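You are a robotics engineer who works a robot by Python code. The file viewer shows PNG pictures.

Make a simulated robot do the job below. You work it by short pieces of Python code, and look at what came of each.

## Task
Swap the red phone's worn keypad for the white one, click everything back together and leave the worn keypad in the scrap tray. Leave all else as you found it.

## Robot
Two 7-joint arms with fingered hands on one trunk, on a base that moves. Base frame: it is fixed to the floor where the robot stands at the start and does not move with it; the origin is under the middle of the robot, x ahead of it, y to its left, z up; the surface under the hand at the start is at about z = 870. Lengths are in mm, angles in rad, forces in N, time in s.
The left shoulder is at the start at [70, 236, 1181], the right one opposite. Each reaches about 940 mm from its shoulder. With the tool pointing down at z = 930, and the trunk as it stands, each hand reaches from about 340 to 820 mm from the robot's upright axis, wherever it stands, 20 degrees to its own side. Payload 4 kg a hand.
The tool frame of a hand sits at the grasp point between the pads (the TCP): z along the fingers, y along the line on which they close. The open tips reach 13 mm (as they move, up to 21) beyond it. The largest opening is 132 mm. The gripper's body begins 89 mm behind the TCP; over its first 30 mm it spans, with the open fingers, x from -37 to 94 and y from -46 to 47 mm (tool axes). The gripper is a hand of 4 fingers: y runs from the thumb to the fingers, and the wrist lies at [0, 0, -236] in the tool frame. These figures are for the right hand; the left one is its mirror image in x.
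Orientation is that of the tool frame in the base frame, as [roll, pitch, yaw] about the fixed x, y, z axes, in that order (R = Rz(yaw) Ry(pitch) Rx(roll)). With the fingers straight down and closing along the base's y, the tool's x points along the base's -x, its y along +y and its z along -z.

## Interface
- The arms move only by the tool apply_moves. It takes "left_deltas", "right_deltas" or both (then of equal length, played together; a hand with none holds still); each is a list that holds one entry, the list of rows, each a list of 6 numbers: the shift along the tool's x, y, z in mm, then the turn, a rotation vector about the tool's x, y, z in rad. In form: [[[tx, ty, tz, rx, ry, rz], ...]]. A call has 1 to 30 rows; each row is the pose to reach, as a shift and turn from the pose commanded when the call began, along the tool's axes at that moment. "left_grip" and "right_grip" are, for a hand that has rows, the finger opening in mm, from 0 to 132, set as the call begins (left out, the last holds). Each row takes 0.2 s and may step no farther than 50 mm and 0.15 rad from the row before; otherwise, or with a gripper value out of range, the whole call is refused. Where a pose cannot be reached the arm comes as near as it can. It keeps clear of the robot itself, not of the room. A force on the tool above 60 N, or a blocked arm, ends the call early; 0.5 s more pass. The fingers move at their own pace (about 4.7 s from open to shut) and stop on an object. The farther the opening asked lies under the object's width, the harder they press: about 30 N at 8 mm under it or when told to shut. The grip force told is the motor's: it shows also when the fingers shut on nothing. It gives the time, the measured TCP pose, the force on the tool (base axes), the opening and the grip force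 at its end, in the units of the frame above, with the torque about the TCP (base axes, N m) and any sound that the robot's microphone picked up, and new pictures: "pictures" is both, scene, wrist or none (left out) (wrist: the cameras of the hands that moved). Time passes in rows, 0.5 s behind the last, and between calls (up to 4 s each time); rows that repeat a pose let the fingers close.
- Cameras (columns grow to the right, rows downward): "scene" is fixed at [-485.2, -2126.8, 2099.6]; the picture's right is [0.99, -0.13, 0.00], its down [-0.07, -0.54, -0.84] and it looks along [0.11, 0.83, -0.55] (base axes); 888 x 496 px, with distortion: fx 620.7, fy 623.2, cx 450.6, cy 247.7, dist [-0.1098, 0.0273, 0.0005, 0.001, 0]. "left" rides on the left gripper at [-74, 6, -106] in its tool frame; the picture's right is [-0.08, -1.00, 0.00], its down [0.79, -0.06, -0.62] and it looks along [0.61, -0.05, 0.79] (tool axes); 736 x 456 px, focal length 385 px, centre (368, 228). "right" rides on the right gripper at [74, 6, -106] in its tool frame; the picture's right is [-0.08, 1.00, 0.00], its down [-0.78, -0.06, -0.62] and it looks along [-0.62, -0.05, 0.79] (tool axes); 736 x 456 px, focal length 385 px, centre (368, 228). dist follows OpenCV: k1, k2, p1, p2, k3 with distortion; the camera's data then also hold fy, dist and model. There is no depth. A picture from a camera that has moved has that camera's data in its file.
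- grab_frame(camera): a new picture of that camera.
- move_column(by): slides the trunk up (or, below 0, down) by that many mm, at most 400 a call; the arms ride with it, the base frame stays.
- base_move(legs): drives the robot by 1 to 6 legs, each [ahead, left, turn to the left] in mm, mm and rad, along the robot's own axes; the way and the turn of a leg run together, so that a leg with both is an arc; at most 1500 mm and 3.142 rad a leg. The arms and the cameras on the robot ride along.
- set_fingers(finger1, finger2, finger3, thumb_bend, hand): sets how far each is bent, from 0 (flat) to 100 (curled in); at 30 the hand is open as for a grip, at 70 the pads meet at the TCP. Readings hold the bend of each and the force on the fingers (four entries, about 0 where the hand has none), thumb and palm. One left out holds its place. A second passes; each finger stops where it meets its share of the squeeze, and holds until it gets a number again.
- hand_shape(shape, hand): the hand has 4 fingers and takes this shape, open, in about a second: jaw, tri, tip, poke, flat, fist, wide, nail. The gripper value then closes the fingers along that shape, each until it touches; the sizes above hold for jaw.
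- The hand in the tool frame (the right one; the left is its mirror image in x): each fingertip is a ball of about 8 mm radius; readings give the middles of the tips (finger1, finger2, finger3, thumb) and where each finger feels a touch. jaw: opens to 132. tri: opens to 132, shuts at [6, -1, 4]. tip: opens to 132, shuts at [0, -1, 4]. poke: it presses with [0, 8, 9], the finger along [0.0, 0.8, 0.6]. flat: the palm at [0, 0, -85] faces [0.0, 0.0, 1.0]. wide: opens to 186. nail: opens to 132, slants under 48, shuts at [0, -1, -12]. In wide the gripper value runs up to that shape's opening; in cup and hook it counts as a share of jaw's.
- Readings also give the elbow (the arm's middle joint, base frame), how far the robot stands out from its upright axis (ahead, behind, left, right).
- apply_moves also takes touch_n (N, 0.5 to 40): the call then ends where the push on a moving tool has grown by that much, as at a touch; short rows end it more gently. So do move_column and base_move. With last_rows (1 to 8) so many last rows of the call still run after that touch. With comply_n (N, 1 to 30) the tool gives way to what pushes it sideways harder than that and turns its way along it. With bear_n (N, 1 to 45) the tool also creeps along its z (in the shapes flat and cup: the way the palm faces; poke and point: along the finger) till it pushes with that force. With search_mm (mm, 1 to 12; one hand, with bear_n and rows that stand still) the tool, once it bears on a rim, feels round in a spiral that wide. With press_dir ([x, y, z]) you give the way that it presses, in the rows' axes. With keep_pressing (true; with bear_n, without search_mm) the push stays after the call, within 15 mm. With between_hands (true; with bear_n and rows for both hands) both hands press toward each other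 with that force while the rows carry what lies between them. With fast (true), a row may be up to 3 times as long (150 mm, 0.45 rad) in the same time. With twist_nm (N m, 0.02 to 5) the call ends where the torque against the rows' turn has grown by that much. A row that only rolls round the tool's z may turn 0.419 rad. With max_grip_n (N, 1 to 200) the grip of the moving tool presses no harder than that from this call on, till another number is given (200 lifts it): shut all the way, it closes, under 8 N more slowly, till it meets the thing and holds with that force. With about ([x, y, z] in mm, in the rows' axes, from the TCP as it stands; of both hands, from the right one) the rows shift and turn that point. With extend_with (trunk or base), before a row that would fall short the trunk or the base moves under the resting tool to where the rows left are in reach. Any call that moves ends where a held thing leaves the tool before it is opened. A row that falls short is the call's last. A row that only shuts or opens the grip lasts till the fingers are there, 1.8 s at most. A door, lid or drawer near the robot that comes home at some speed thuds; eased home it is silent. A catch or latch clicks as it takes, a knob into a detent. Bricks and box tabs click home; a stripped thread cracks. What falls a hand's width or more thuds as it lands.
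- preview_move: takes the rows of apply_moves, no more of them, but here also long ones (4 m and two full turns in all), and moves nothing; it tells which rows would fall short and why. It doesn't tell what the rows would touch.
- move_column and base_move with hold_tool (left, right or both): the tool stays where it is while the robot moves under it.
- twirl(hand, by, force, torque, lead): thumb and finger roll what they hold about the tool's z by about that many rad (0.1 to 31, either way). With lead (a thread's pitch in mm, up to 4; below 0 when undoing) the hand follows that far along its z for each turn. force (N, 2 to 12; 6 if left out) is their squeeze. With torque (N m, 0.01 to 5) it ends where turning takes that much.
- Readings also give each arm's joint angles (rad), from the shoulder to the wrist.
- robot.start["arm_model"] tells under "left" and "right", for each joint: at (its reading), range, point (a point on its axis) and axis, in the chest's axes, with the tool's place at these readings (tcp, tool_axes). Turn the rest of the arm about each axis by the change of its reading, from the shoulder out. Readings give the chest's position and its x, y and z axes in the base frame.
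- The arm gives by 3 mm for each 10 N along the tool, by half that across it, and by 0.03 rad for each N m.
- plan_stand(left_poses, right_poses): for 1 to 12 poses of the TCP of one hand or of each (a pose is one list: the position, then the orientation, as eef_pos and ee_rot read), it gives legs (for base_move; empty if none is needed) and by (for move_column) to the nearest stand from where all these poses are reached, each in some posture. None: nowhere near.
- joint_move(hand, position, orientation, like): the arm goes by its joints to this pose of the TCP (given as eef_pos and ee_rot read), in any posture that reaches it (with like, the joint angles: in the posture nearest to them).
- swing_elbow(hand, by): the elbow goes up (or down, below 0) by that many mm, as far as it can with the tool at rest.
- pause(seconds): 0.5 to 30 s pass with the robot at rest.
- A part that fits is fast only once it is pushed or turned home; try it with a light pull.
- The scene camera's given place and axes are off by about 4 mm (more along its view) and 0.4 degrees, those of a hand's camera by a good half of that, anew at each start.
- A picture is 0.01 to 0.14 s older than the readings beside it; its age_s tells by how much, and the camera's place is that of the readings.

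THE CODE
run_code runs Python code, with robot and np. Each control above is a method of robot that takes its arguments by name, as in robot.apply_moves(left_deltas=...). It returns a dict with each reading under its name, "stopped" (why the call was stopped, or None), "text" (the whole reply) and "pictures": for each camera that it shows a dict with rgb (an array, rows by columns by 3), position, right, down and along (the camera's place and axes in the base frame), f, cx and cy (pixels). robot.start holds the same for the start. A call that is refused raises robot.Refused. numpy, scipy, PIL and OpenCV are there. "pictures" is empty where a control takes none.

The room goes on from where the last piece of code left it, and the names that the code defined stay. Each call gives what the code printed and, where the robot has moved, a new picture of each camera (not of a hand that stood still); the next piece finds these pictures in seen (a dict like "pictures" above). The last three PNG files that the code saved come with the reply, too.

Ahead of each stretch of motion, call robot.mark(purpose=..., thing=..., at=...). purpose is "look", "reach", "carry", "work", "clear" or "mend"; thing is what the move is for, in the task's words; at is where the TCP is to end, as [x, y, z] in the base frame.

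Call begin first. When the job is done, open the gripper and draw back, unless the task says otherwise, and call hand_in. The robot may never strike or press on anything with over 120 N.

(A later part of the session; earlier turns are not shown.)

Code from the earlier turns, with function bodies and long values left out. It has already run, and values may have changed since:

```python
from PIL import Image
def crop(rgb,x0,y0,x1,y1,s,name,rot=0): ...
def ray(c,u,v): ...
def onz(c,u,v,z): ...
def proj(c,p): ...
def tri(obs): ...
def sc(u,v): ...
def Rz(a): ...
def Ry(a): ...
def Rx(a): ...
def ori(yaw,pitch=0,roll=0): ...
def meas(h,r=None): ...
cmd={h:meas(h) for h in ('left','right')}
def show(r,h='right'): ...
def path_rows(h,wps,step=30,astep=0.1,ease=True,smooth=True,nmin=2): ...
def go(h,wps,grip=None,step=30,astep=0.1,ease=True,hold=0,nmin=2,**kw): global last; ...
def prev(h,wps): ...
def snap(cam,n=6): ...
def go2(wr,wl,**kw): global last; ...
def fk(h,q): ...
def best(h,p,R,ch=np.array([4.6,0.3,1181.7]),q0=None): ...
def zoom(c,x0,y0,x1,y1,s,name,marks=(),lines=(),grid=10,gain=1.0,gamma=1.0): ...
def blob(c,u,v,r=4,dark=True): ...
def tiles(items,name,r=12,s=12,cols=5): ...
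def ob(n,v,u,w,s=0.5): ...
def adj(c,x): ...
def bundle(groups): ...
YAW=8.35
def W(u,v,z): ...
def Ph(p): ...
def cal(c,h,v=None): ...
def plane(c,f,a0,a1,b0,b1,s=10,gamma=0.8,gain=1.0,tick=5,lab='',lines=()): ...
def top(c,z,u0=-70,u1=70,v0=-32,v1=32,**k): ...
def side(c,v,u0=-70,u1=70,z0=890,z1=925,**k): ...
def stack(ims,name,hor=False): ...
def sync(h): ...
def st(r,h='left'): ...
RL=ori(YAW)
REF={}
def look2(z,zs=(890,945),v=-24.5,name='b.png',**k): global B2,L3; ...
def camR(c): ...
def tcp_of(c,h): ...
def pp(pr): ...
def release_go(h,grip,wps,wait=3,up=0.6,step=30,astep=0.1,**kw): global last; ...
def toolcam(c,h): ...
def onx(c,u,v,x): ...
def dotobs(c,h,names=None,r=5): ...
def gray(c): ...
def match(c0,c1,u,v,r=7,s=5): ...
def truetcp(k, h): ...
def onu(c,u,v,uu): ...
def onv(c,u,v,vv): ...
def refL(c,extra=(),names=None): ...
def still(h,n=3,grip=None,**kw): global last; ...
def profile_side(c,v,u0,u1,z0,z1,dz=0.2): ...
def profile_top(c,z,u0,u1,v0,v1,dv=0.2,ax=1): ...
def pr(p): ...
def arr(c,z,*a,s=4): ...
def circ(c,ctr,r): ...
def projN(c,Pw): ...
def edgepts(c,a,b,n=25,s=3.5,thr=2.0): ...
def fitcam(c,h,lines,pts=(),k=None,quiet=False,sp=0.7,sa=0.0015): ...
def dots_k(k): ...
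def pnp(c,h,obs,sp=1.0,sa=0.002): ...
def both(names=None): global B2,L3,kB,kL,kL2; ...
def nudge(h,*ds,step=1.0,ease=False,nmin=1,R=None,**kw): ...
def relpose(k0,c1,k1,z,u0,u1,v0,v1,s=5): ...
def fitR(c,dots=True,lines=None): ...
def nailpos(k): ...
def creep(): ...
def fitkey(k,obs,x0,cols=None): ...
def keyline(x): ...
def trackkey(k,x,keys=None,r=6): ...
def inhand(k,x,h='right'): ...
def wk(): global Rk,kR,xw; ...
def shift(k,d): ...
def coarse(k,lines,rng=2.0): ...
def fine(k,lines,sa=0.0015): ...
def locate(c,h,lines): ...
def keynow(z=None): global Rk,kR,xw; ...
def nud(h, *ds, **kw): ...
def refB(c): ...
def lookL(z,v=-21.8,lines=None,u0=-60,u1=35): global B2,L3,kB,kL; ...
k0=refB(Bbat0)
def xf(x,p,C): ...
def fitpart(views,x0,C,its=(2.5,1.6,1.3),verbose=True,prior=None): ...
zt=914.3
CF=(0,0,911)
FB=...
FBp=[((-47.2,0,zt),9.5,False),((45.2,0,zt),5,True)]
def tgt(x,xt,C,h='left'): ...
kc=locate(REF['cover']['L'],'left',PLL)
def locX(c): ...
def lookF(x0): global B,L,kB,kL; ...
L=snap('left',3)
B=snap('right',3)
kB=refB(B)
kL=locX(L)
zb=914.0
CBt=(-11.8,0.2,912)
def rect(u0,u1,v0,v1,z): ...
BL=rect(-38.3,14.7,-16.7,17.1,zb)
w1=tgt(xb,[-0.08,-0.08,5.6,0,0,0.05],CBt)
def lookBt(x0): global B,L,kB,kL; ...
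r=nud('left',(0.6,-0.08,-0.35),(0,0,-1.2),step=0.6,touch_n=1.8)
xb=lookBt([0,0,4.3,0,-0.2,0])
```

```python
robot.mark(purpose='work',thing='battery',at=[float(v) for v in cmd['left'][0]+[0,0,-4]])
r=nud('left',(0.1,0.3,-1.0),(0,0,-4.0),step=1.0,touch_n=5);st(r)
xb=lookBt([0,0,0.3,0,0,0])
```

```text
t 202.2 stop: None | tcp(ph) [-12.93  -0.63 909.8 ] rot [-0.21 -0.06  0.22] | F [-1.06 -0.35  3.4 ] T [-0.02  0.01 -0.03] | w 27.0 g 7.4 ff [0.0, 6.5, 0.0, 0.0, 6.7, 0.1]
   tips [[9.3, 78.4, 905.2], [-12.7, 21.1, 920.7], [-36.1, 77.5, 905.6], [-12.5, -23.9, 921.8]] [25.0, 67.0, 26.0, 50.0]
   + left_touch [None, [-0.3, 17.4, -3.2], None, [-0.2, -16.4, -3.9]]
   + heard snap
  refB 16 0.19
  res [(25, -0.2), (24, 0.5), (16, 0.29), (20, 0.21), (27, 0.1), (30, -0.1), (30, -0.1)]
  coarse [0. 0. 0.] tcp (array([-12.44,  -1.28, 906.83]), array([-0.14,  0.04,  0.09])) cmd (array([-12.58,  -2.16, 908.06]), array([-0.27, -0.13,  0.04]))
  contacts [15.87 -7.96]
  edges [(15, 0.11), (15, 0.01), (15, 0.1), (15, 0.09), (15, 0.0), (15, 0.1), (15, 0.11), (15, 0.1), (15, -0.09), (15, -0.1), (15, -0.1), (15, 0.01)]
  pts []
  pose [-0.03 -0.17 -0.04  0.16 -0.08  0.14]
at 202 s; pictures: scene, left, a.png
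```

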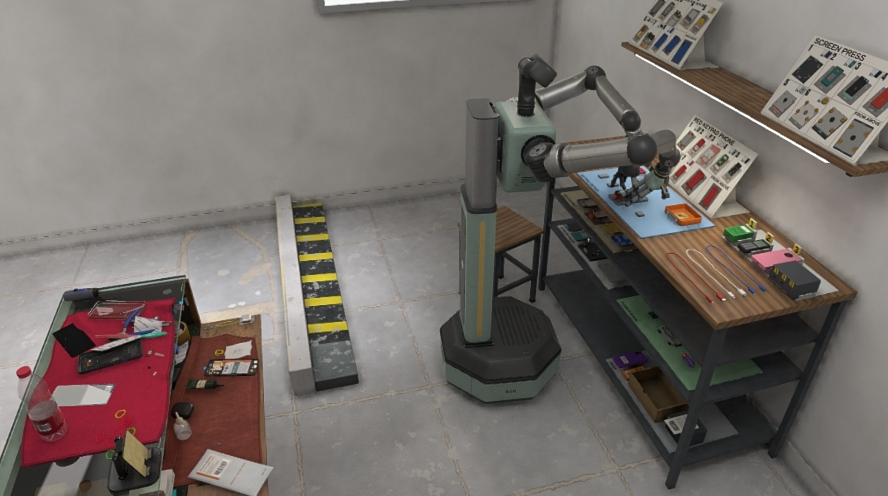

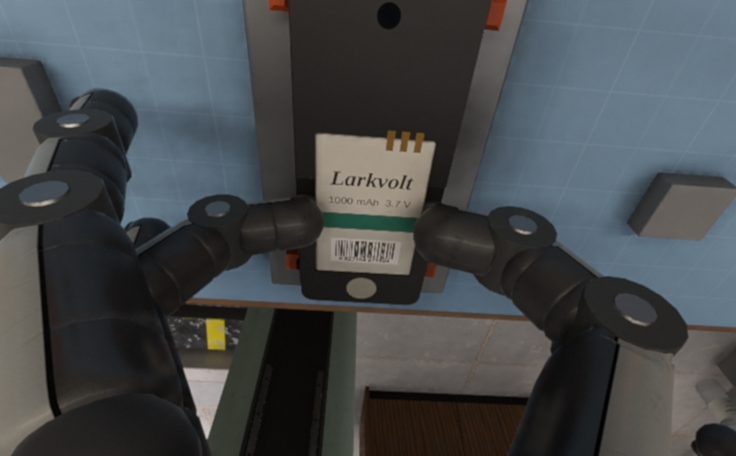

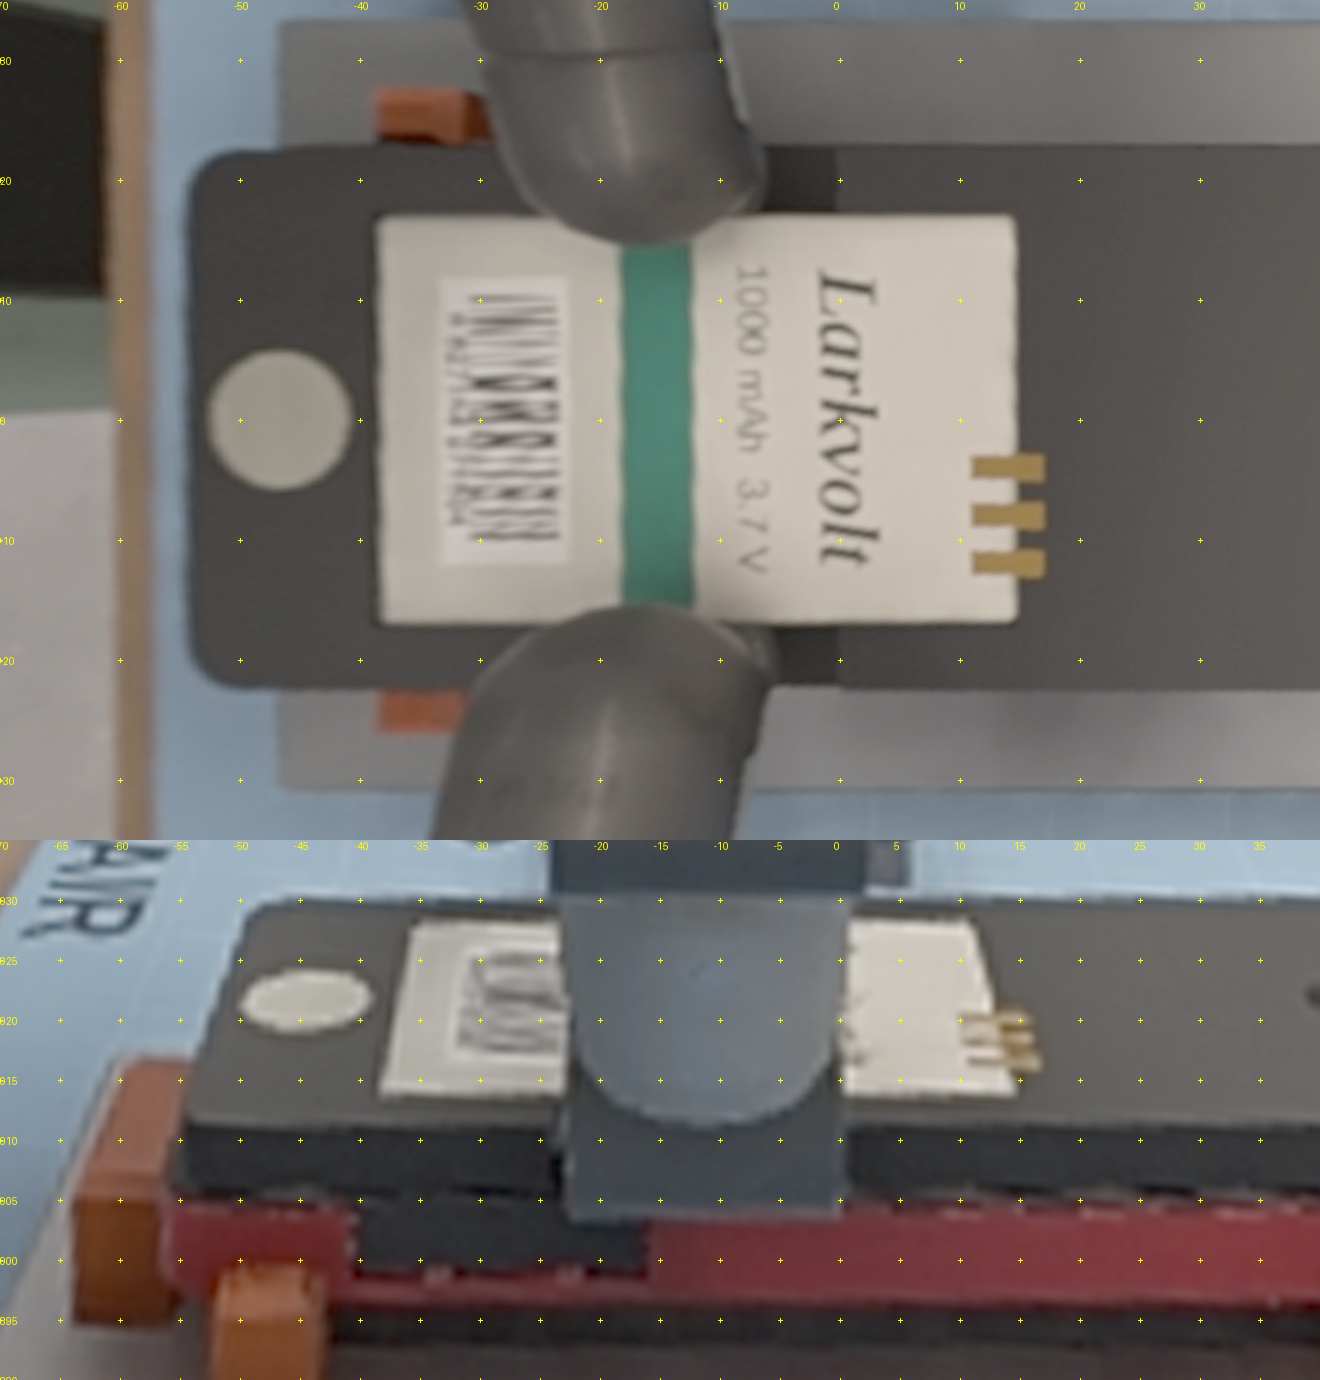

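```python
r=nud('left',(0,0,1.9),step=0.95,hold=2);st(r)
xb=lookBt([0,0,0.1,0,0,0])
```

```text
t 203.1 stop: None | tcp(ph) [-12.83  -0.64 909.9 ] rot [-0.09  0.06  0.22] | F [-2.59 -0.43 -0.2 ] T [-0.03  0.   -0.03] | w 27.0 g 7.5 ff [0.0, 5.7, 0.0, 0.0, 5.8, 0.0]
   tips [[9.4, 78.4, 905.5], [-12.6, 21.1, 920.9], [-36.0, 77.5, 905.9], [-12.3, -23.9, 921.8]] [25.0, 67.0, 26.0, 50.0]
   + left_mean force [-3.02, -0.48, 0.42]
   + left_touch [None, [0.6, 17.2, -2.7], None, [0.5, -17.1, -3.8]]
   + right_mean force [0.16, -0.01, -0.15]
  refB 16 0.25
  res [(26, -0.14), (22, 0.4), (12, 0.15), (20, 0.2), (27, 0.1), (30, -0.1), (30, -0.1)]
  coarse [0. 0. 0.] tcp (array([-12.37,  -1.3 , 906.95]), array([-0.1 ,  0.12,  0.07])) cmd (array([-12.58,  -2.16, 909.96]), array([-0.27, -0.13,  0.04]))
  contacts [15.94 -7.96]
  edges [(15, 0.2), (15, -0.0), (15, 0.0), (15, 0.1), (15, -0.0), (15, 0.1), (15, 0.1), (15, 0.1), (15, -0.3), (15, -0.1), (15, -0.1), (15, -0.0)]
  pts []
  pose [ 0.03 -0.18  0.02  0.14  0.03  0.13]
at 203 s; pictures: scene, a.png
```

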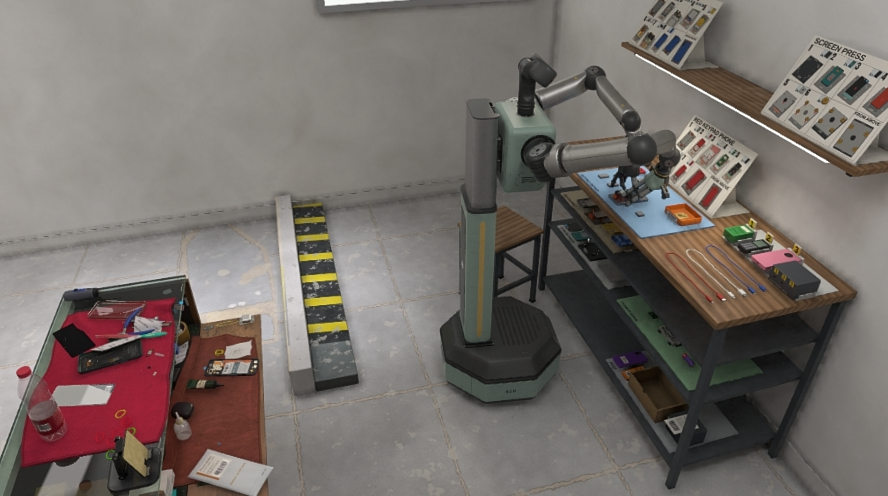

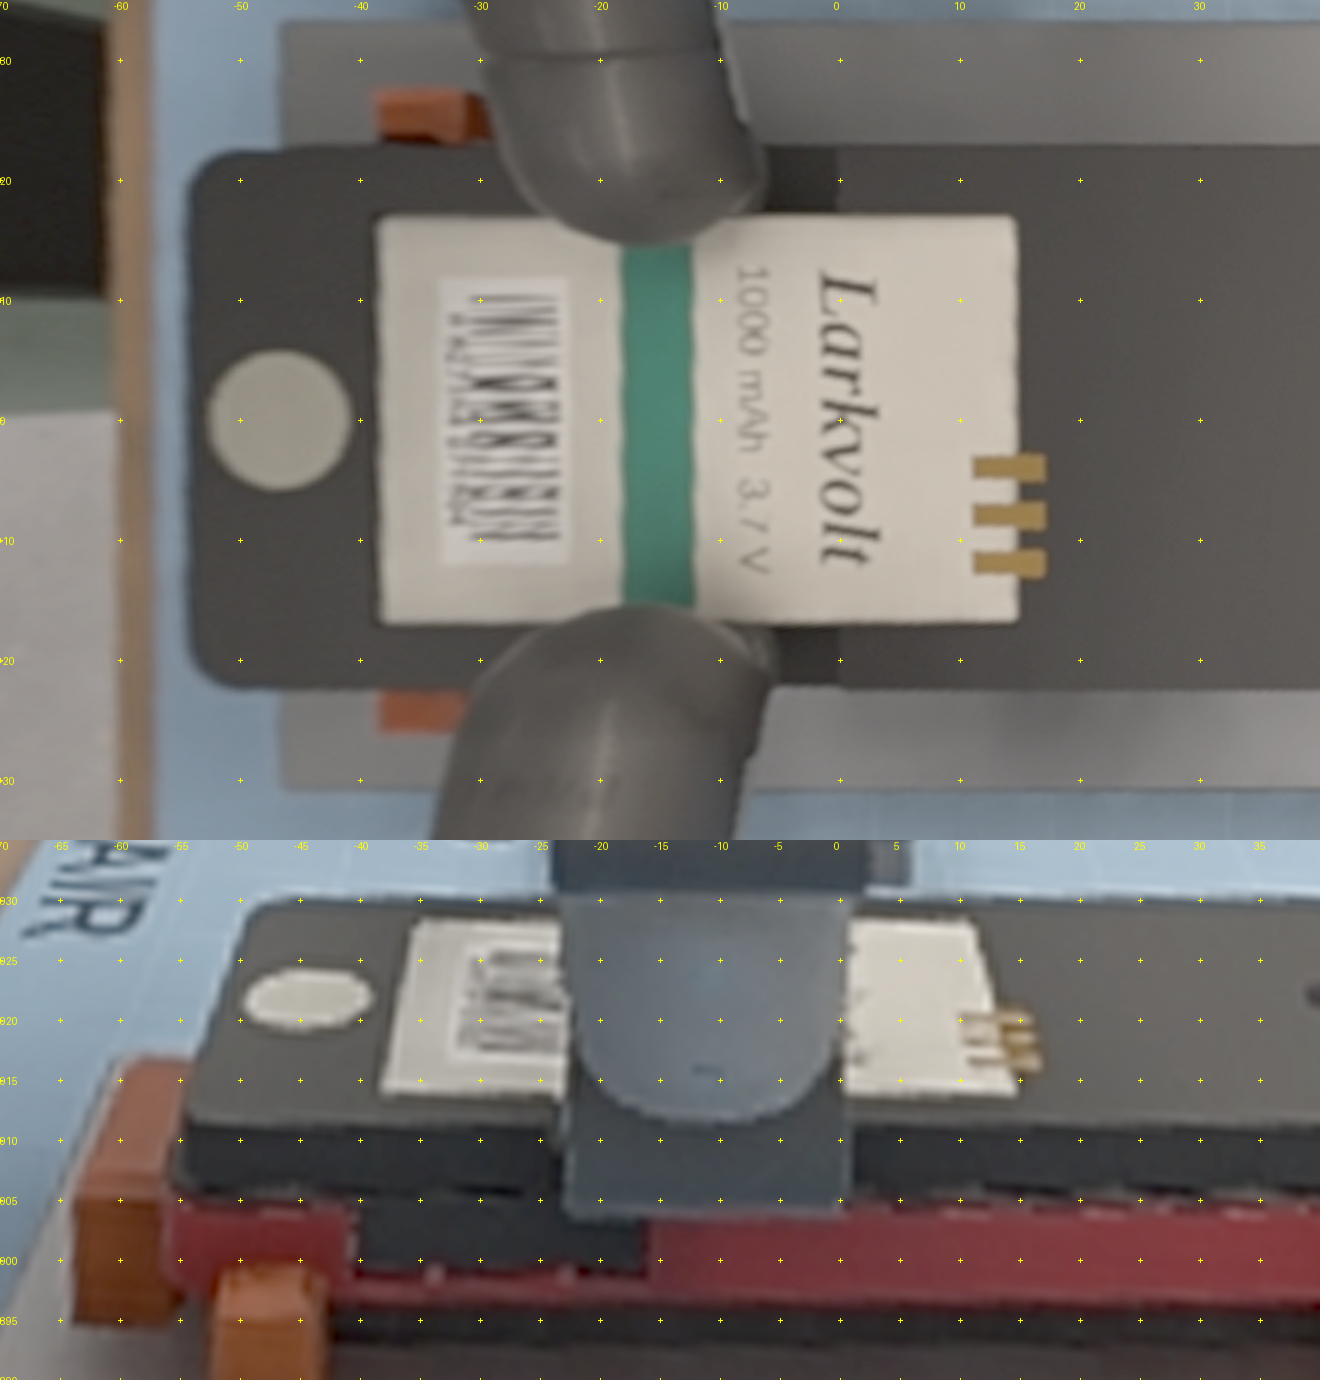

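```python
r=nud('left',(-0.4,0,0.9),step=1.0,hold=2);st(r)
xb=lookBt([0,0,0.1,0,0,0])
```

```text
t 203.8 stop: None | tcp(ph) [-12.81  -0.54 910.2 ] rot [-0.09  0.06  0.22] | F [-1.91  0.79 -2.8 ] T [-0.06  0.02 -0.03] | w 26.5 g 7.1 ff [0.0, 4.4, 0.0, 0.0, 4.7, 0.0]
   tips [[9.4, 78.5, 905.8], [-12.6, 21.2, 921.2], [-36.0, 77.6, 906.2], [-12.3, -23.8, 922.1]] [25.0, 67.0, 26.0, 50.0]
   + left_mean force [-1.47, -0.72, -1.68]
   + left_touch [None, [0.2, 17.7, -2.4], None, [-0.7, -16.9, -3.5]]
   + right_mean force [0.2, 0.41, 0.36]
  refB 16 0.18
  res [(25, -0.11), (24, 0.5), (15, 0.19), (20, 0.31), (28, 0.1), (30, -0.1), (30, -0.09)]
  coarse [0. 0. 0.] tcp (array([-12.37,  -1.25, 907.18]), array([-0.12,  0.09,  0.1 ])) cmd (array([-12.98,  -2.16, 910.86]), array([-0.27, -0.13,  0.04]))
  contacts [15.86 -7.98]
  edges [(15, 0.1), (15, 0.1), (15, 0.1), (15, 0.1), (15, 0.0), (15, 0.1), (15, -0.01), (15, 0.1), (15, -0.11), (15, -0.1), (15, -0.1), (15, 0.0)]
  pts []
  pose [ 0.   -0.15  0.02  0.12  0.08  0.08]
at 204 s; pictures: scene, a.png
```

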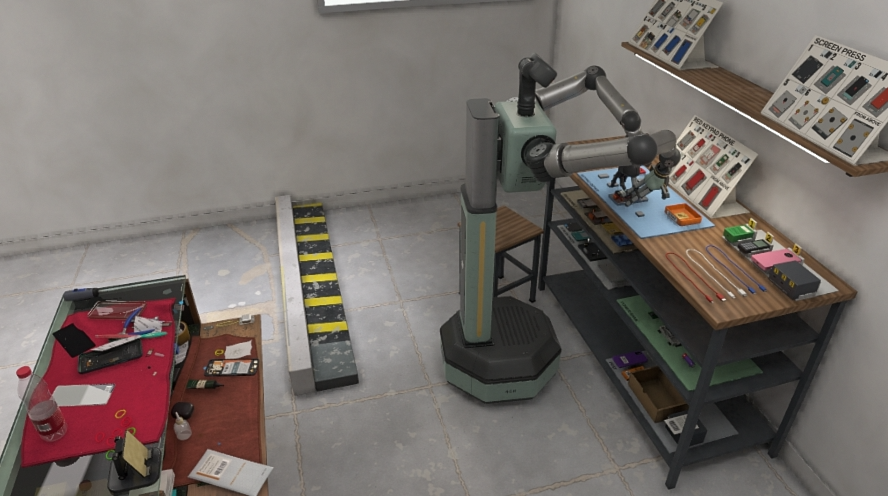

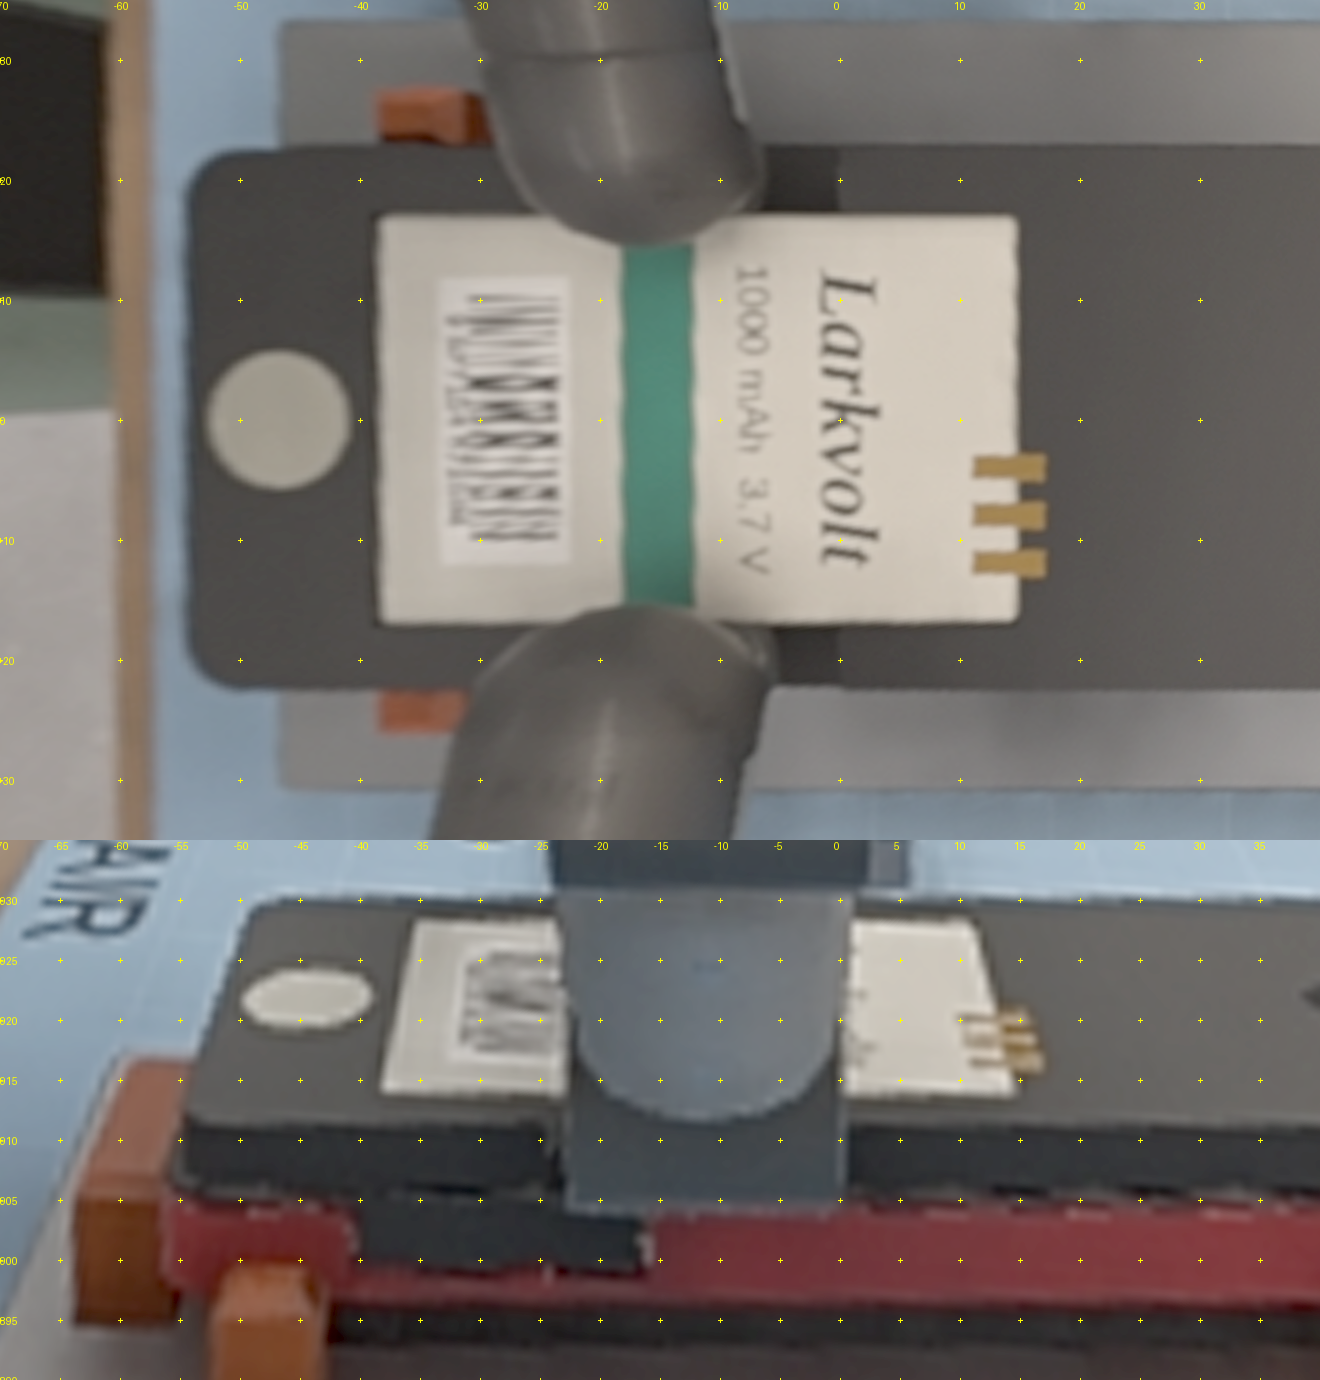

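```python
robot.mark(purpose='clear',thing='battery',at=[float(v) for v in W(-4,8,942)])
r=release_go('left',36,[(W(-12.98,-2.16,922),RL,6),(W(-4,8,942),RL,12)],wait=3,up=0.1);st(r)
L=snap('left',3);B=snap('right',3);kB=refB(B);kL=locX(L);REF['bat_seated']=dict(L=L,B=B,kL=kL,kB=kB)
fitpart([(kB,BL,[]),(kL,BL,[])],np.zeros(6),CBt);fitpart([(kB,FB,FBp)],np.zeros(6),CF,prior=np.array([1,0.05,1,1,1,0.05]))
stack([side(kB,-24.1,-70,70,890,940,s=10,gamma=0.6),side(k0,-24.1,-70,70,890,940,s=10,gamma=0.6)],'a.png')
wps=[(W(60,100,945),RL,24),(W(132,200,930),RL,22),(W(139.4,207.6,920),RL,9),(W(139.4,207.6,910),RL,5)]
print(prev('left',wps)[:200])
```

```text
t 206.7 stop: None | tcp(ph) [ -2.29   8.52 943.1 ] rot [-0.03  0.46  0.16] | F [ 0.65  1.02 -0.6 ] T [ 0.01 -0.    0.04] | w 35.2 g 0.1 ff [0.0, 0.1, 0.0, 0.1, 0.1, 0.0]
   tips [[20.8, 110.5, 955.0], [-2.5, 34.4, 953.4], [-25.2, 109.5, 953.0], [-2.1, -19.5, 956.4]] [1.0, 63.0, 2.0, 46.0]
  refB 16 0.21
  res [(25, -0.02), (17, 0.08), (12, 0.26), (21, 0.38), (30, 0.1), (30, -0.1), (30, -0.01)]
  coarse [-1.25 -1.   -1.  ] tcp (array([ -3.43,   8.87, 940.42]), array([-0.06,  0.53,  0.18])) cmd (array([ -4.,   8., 942.]), array([0., 0., 0.]))
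  edges [(15, 0.1), (15, -0.1), (15, 0.0), (15, -0.0), (15, -0.1), (15, -0.0), (15, -0.0), (15, 0.1), (15, -0.0), (15, -0.1), (15, -0.1), (15, 0.1)]
  pts []
  pose [-0.12 -0.19  0.04  0.12 -0.11  0.18]
  edges [(15, -0.11), (15, -0.1), (15, -0.01), (15, -0.2), (15, -0.19), (15, 0.7)]
  pts [[0.02, -0.15], [0.11, -0.06]]
  pose [-0.03 -0.   -0.01 -0.   -0.03 -0.  ]
every row is in reach
left fingertips at the last pose, as now bent (base frame): [[627.0, 330.0, 920.0], [616.0, 252.0, 919.0], [582.0, 323.0, 919.0], [624.0, 198.0, 922.0]]
at 207 s; pictures: scene, left, a.png
```

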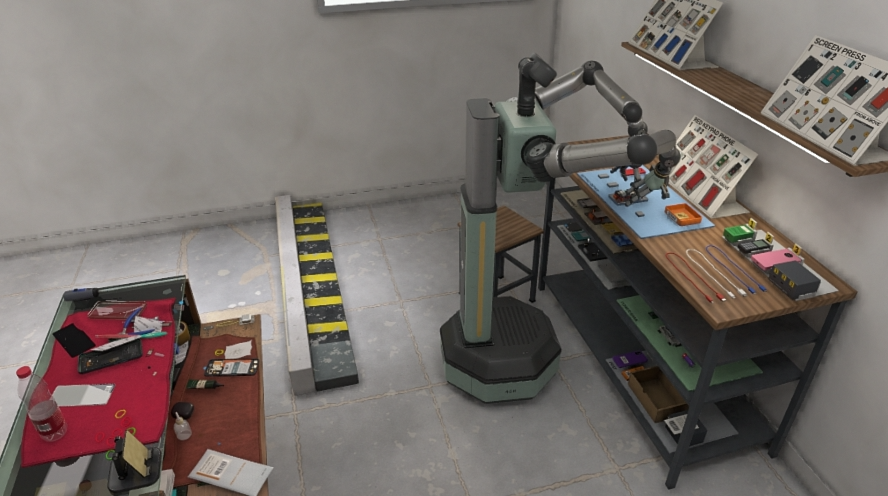

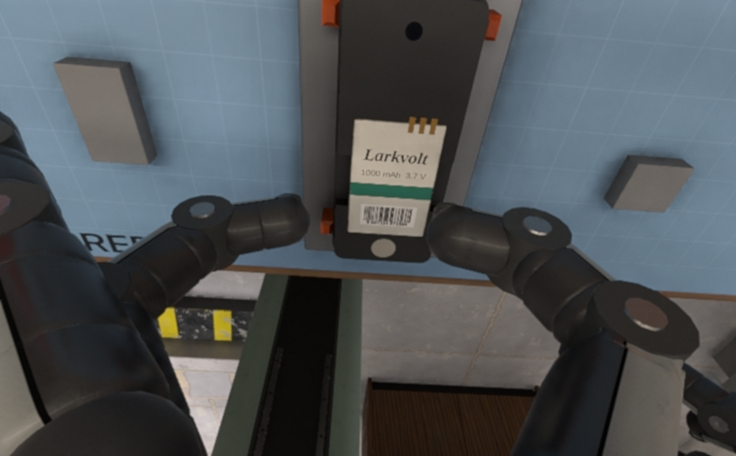

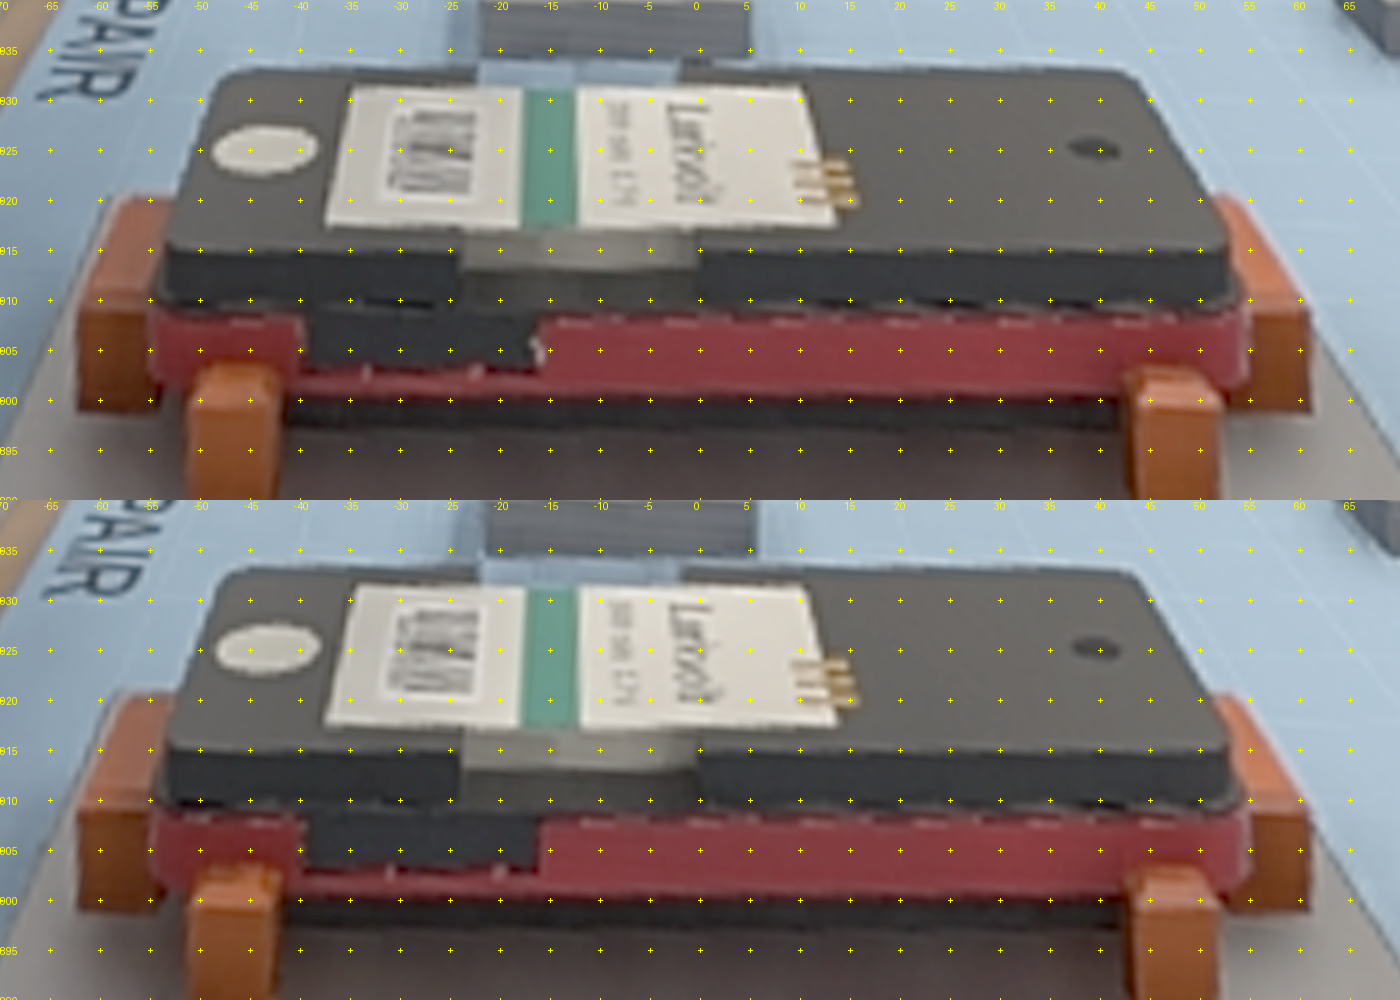

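```python
robot.mark(purpose='reach',thing='back cover',at=[float(v) for v in W(139.7,209,893)])
r=robot.hand_shape(shape='jaw',hand='left');last=r;st(r)
r=go('left',wps,grip=60,max_grip_n=12,nmin=18);st(r)
L=snap('left',3);kL=cal(L,'left');print(pp(truetcp(kL,'left')))
stack([top(kL,889.2,70,210,170,250,s=10,gamma=0.7,tick=10),top(kc,915.6,-70,70,-35,35,s=10,gamma=0.7,tick=10)],'a.png')
```

```text
t 207.6 stop: None | tcp(ph) [ -2.5    8.45 942.7 ] rot [-0.03  0.46  0.16] | F [-0.09 -0.59  0.1 ] T [-0.02  0.02 -0.03] | w 131.7 g 0.1 ff [0.1, 0.0, 0.1, 0.1, 0.0, 0.0]
   tips [[20.2, 84.7, 937.8], [-2.7, 78.8, 937.0], [-26.0, 79.2, 934.5], [-2.3, -65.1, 938.8]] [28.0, 32.0, 30.0, 31.0]
t 212.3 stop: None | tcp(ph) [138.98 208.73 910.  ] rot [-0.03  0.46  0.16] | F [ 0.79 -0.12  0.4 ] T [ 0.    0.02 -0.02] | w 60.3 g 0.0 ff [0.1, 0.0, 0.0, 0.1, 0.0, 0.0]
   tips [[161.5, 246.8, 905.1], [139.4, 246.9, 904.8], [115.9, 246.7, 905.2], [139.6, 168.1, 905.5]] [52.0, 52.0, 52.0, 52.0]
(array([139.07, 209.78, 908.06]), array([-0.11,  0.54,  0.04]))
at 212 s; pictures: scene, left, a.png
```

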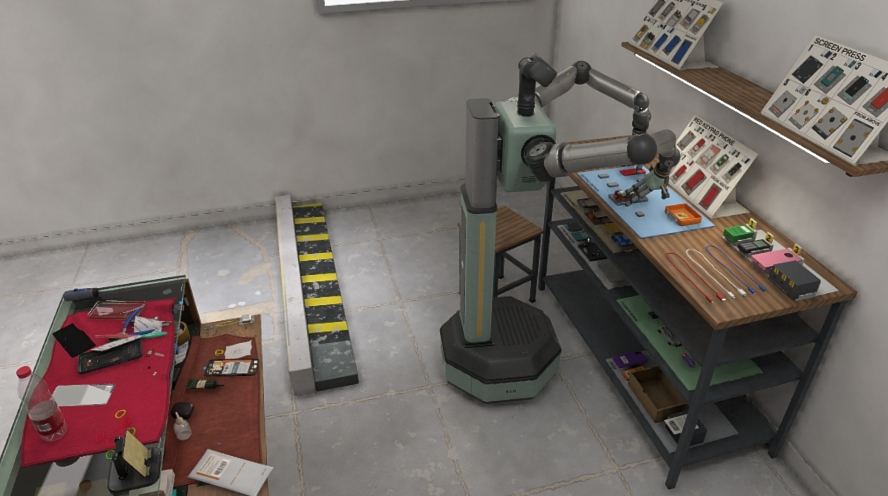

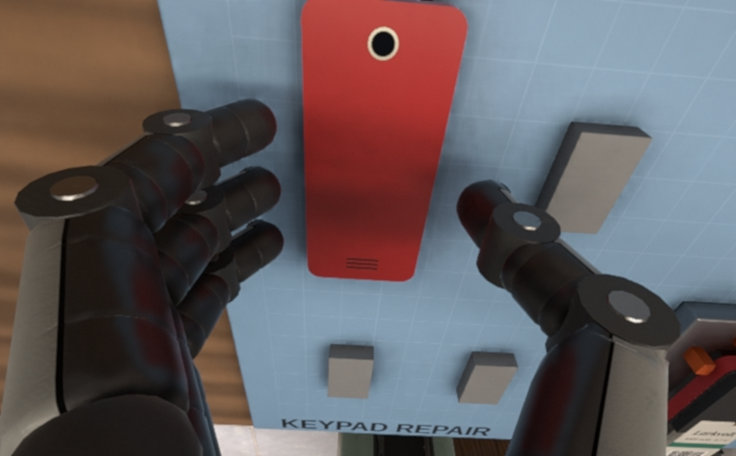

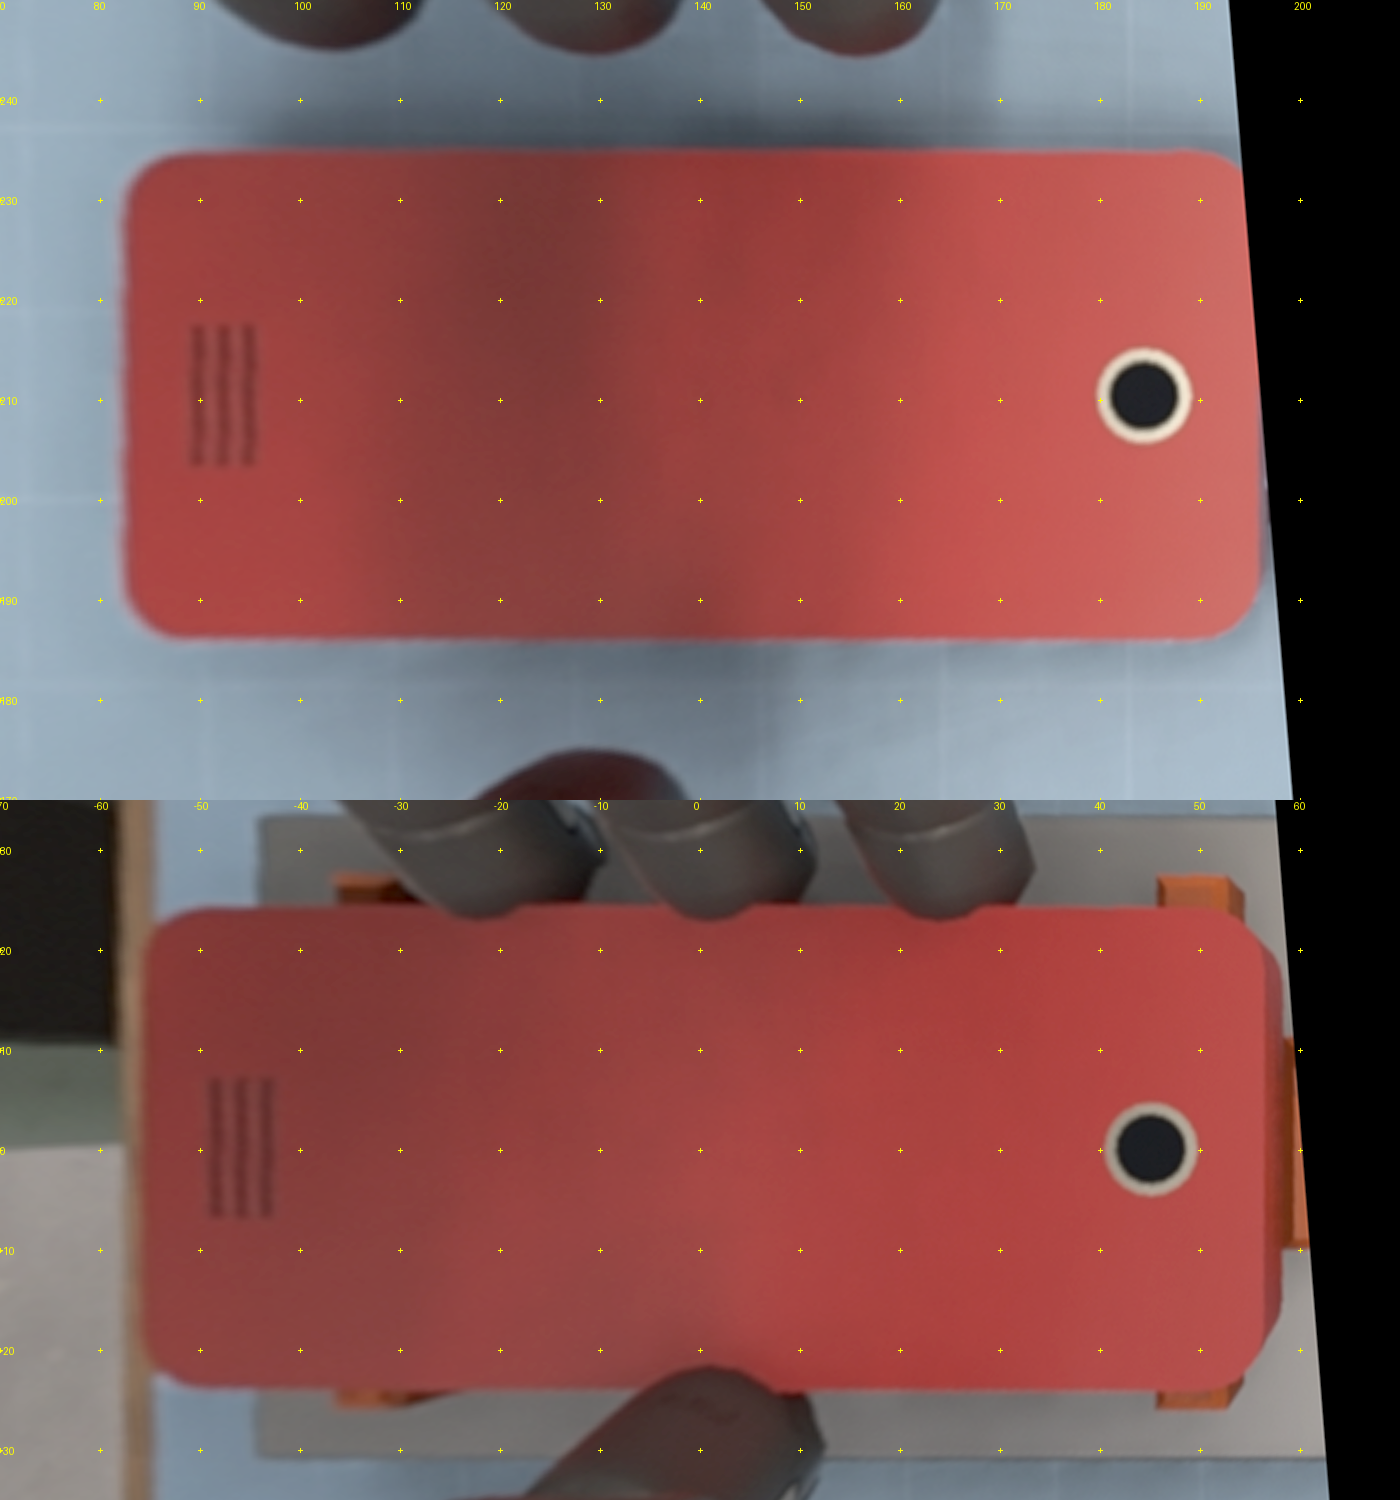

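```python
r=nud('left',(0.7,0,-12),step=4,touch_n=2,grip=55,R=ori(YAW,0.3,0)) if False else None
print(pp((W(0,0,0),ori(YAW,0.35,0))))
RC=ori(YAW,0.35,0)
p0=Ph(cmd['left'][0]);z0=meas('left')[0][2]
r=go('left',[(W(p0[0]+0.7,p0[1],p0[2]-12),RC,4),(W(p0[0]+0.7,p0[1],p0[2]-16.6),RC,1.55)],ease=False,touch_n=2,grip=55);st(r)
if r['stopped']: cmd['left']=(W(p0[0]+0.7,p0[1],p0[2]+meas('left')[0][2]-z0),RC)
L=snap('left',3);kL=cal(L,'left');print(pp(truetcp(kL,'left')))
stack([top(kL,889.2,70,210,170,250,s=10,gamma=0.7,tick=10)],'a.png')
```

```text
(array([0., 0., 0.]), array([-0.  , -0.35,  0.  ]))
t 214.4 stop: stopped in row 6 (left hand): the force on the tool changed by as much as was asked; the commanded pose now lies on the row's line, as far along as the tool got | tcp(ph) [139.5  209.46 893.8 ] rot [-0.15 -0.06  0.22] | F [ 0.76 -1.02  0.6 ] T [ 0.02 -0.01 -0.01] | w 54.3 g 0.2 ff [0.6, 0.1, 0.2, 0.0, 0.1, 0.0]
   tips [[163.1, 244.3, 889.0], [139.1, 245.1, 888.8], [116.4, 245.0, 888.7], [139.8, 172.5, 889.3]] [53.0, 53.0, 53.0, 54.0]
   + left_touch [[-24.0, 35.5, 15.2], None, None, None]
   + stopped in row 6 (left hand) the force on the tool changed by as much as was asked; the commanded pose now lies on the row's line, as far along as the tool got
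(array([139.72, 210.26, 892.09]), array([-0.14,  0.02,  0.05]))
at 214 s; pictures: scene, left, a.png
```

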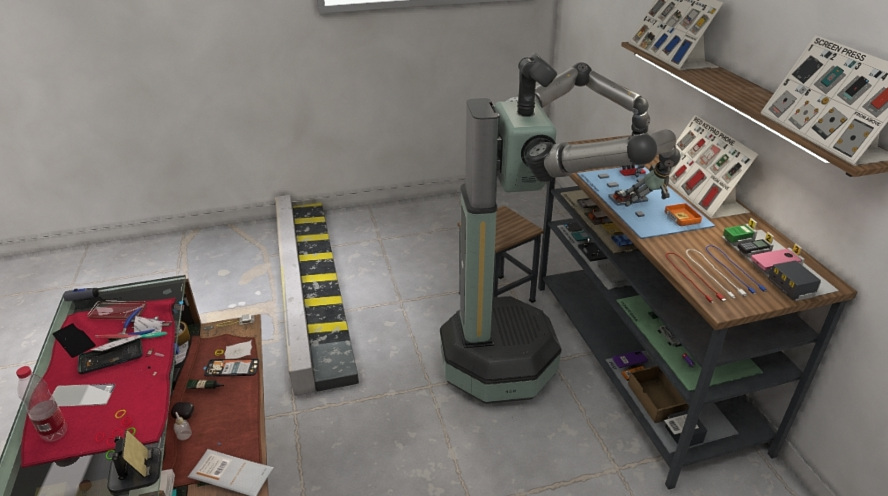

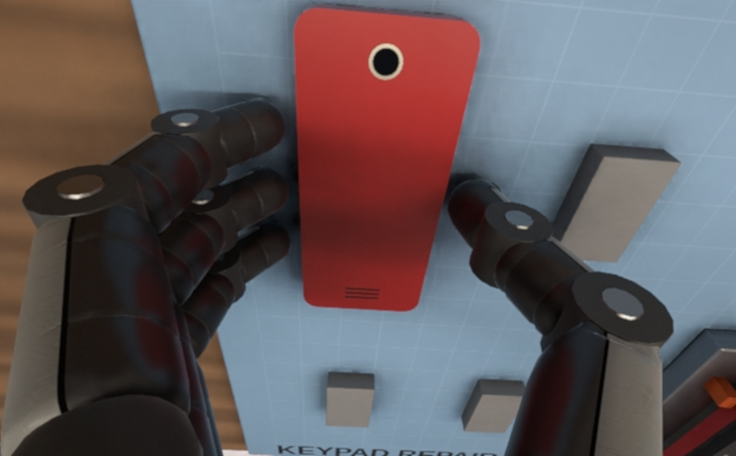

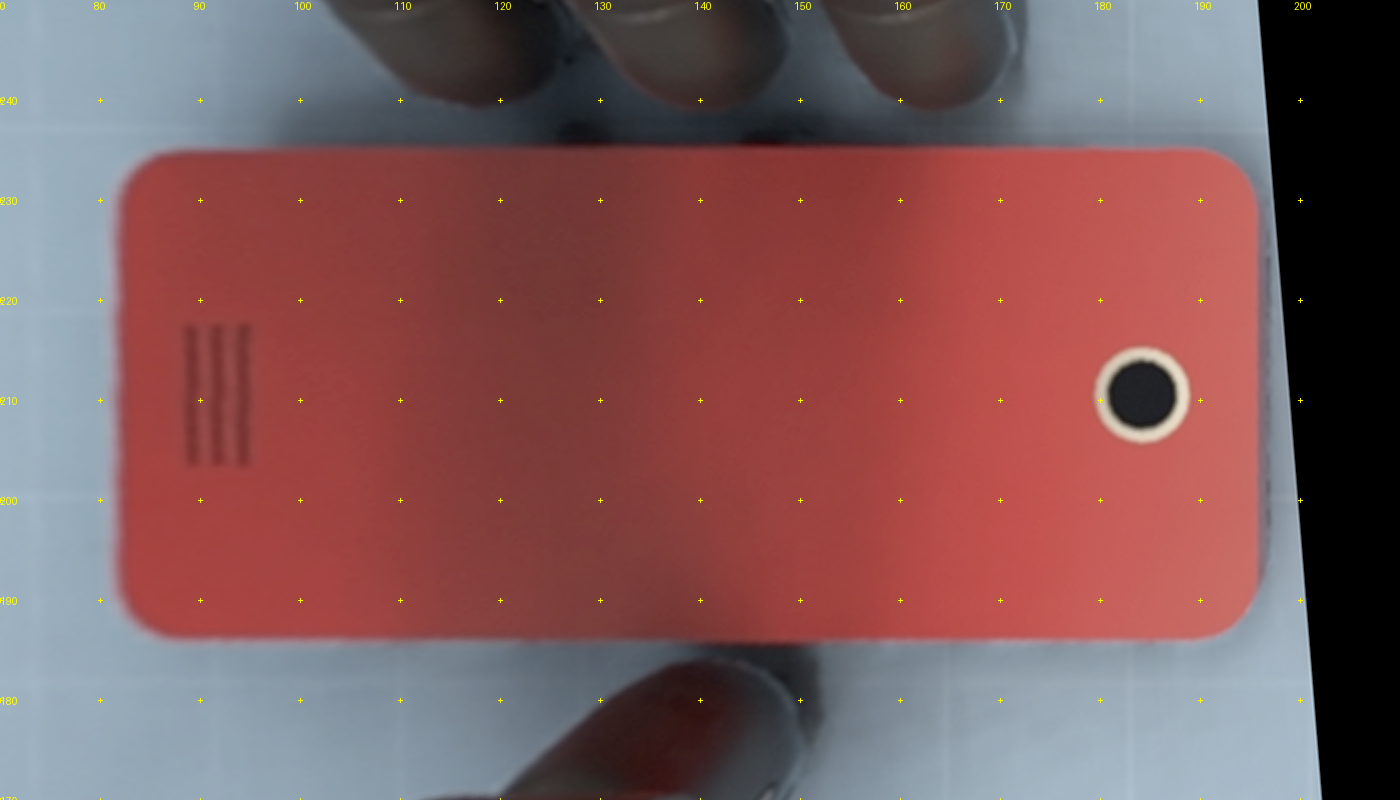

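```python
r=nudge('left',(0,-0.7,0.2),step=0.4,hold=3,grip=38,max_grip_n=12);st(r)
L=snap('left',3);kL=cal(L,'left');print(pp(truetcp(kL,'left')))
Image.fromarray(L['rgb']).save('a.png')
```

```text
t 216.2 stop: None | tcp(ph) [139.67 209.94 893.  ] rot [-0.03 -0.06  0.22] | F [-0.29  1.46  2.9 ] T [ 0.09  0.02 -0.03] | w 43.3 g 11.6 ff [3.4, 5.3, 4.8, 0.1, 11.2, 0.0]
   tips [[163.1, 241.4, 887.5], [139.3, 240.1, 887.7], [117.4, 239.8, 888.3], [139.8, 178.5, 889.1]] [56.0, 57.0, 56.0, 57.0]
   + left_mean force [-0.19, 1.08, 2.32]
   + left_touch [[-22.8, 23.8, 5.6], [0.5, 25.7, 6.9], [22.8, 25.8, 8.4], [-0.1, -24.0, 3.8]]
   + right_mean force [-0.16, -0.36, 0.22]
(array([140.03, 208.14, 891.51]), array([-0.05,  0.12,  0.13]))
at 216 s; pictures: scene, left, a.png
```

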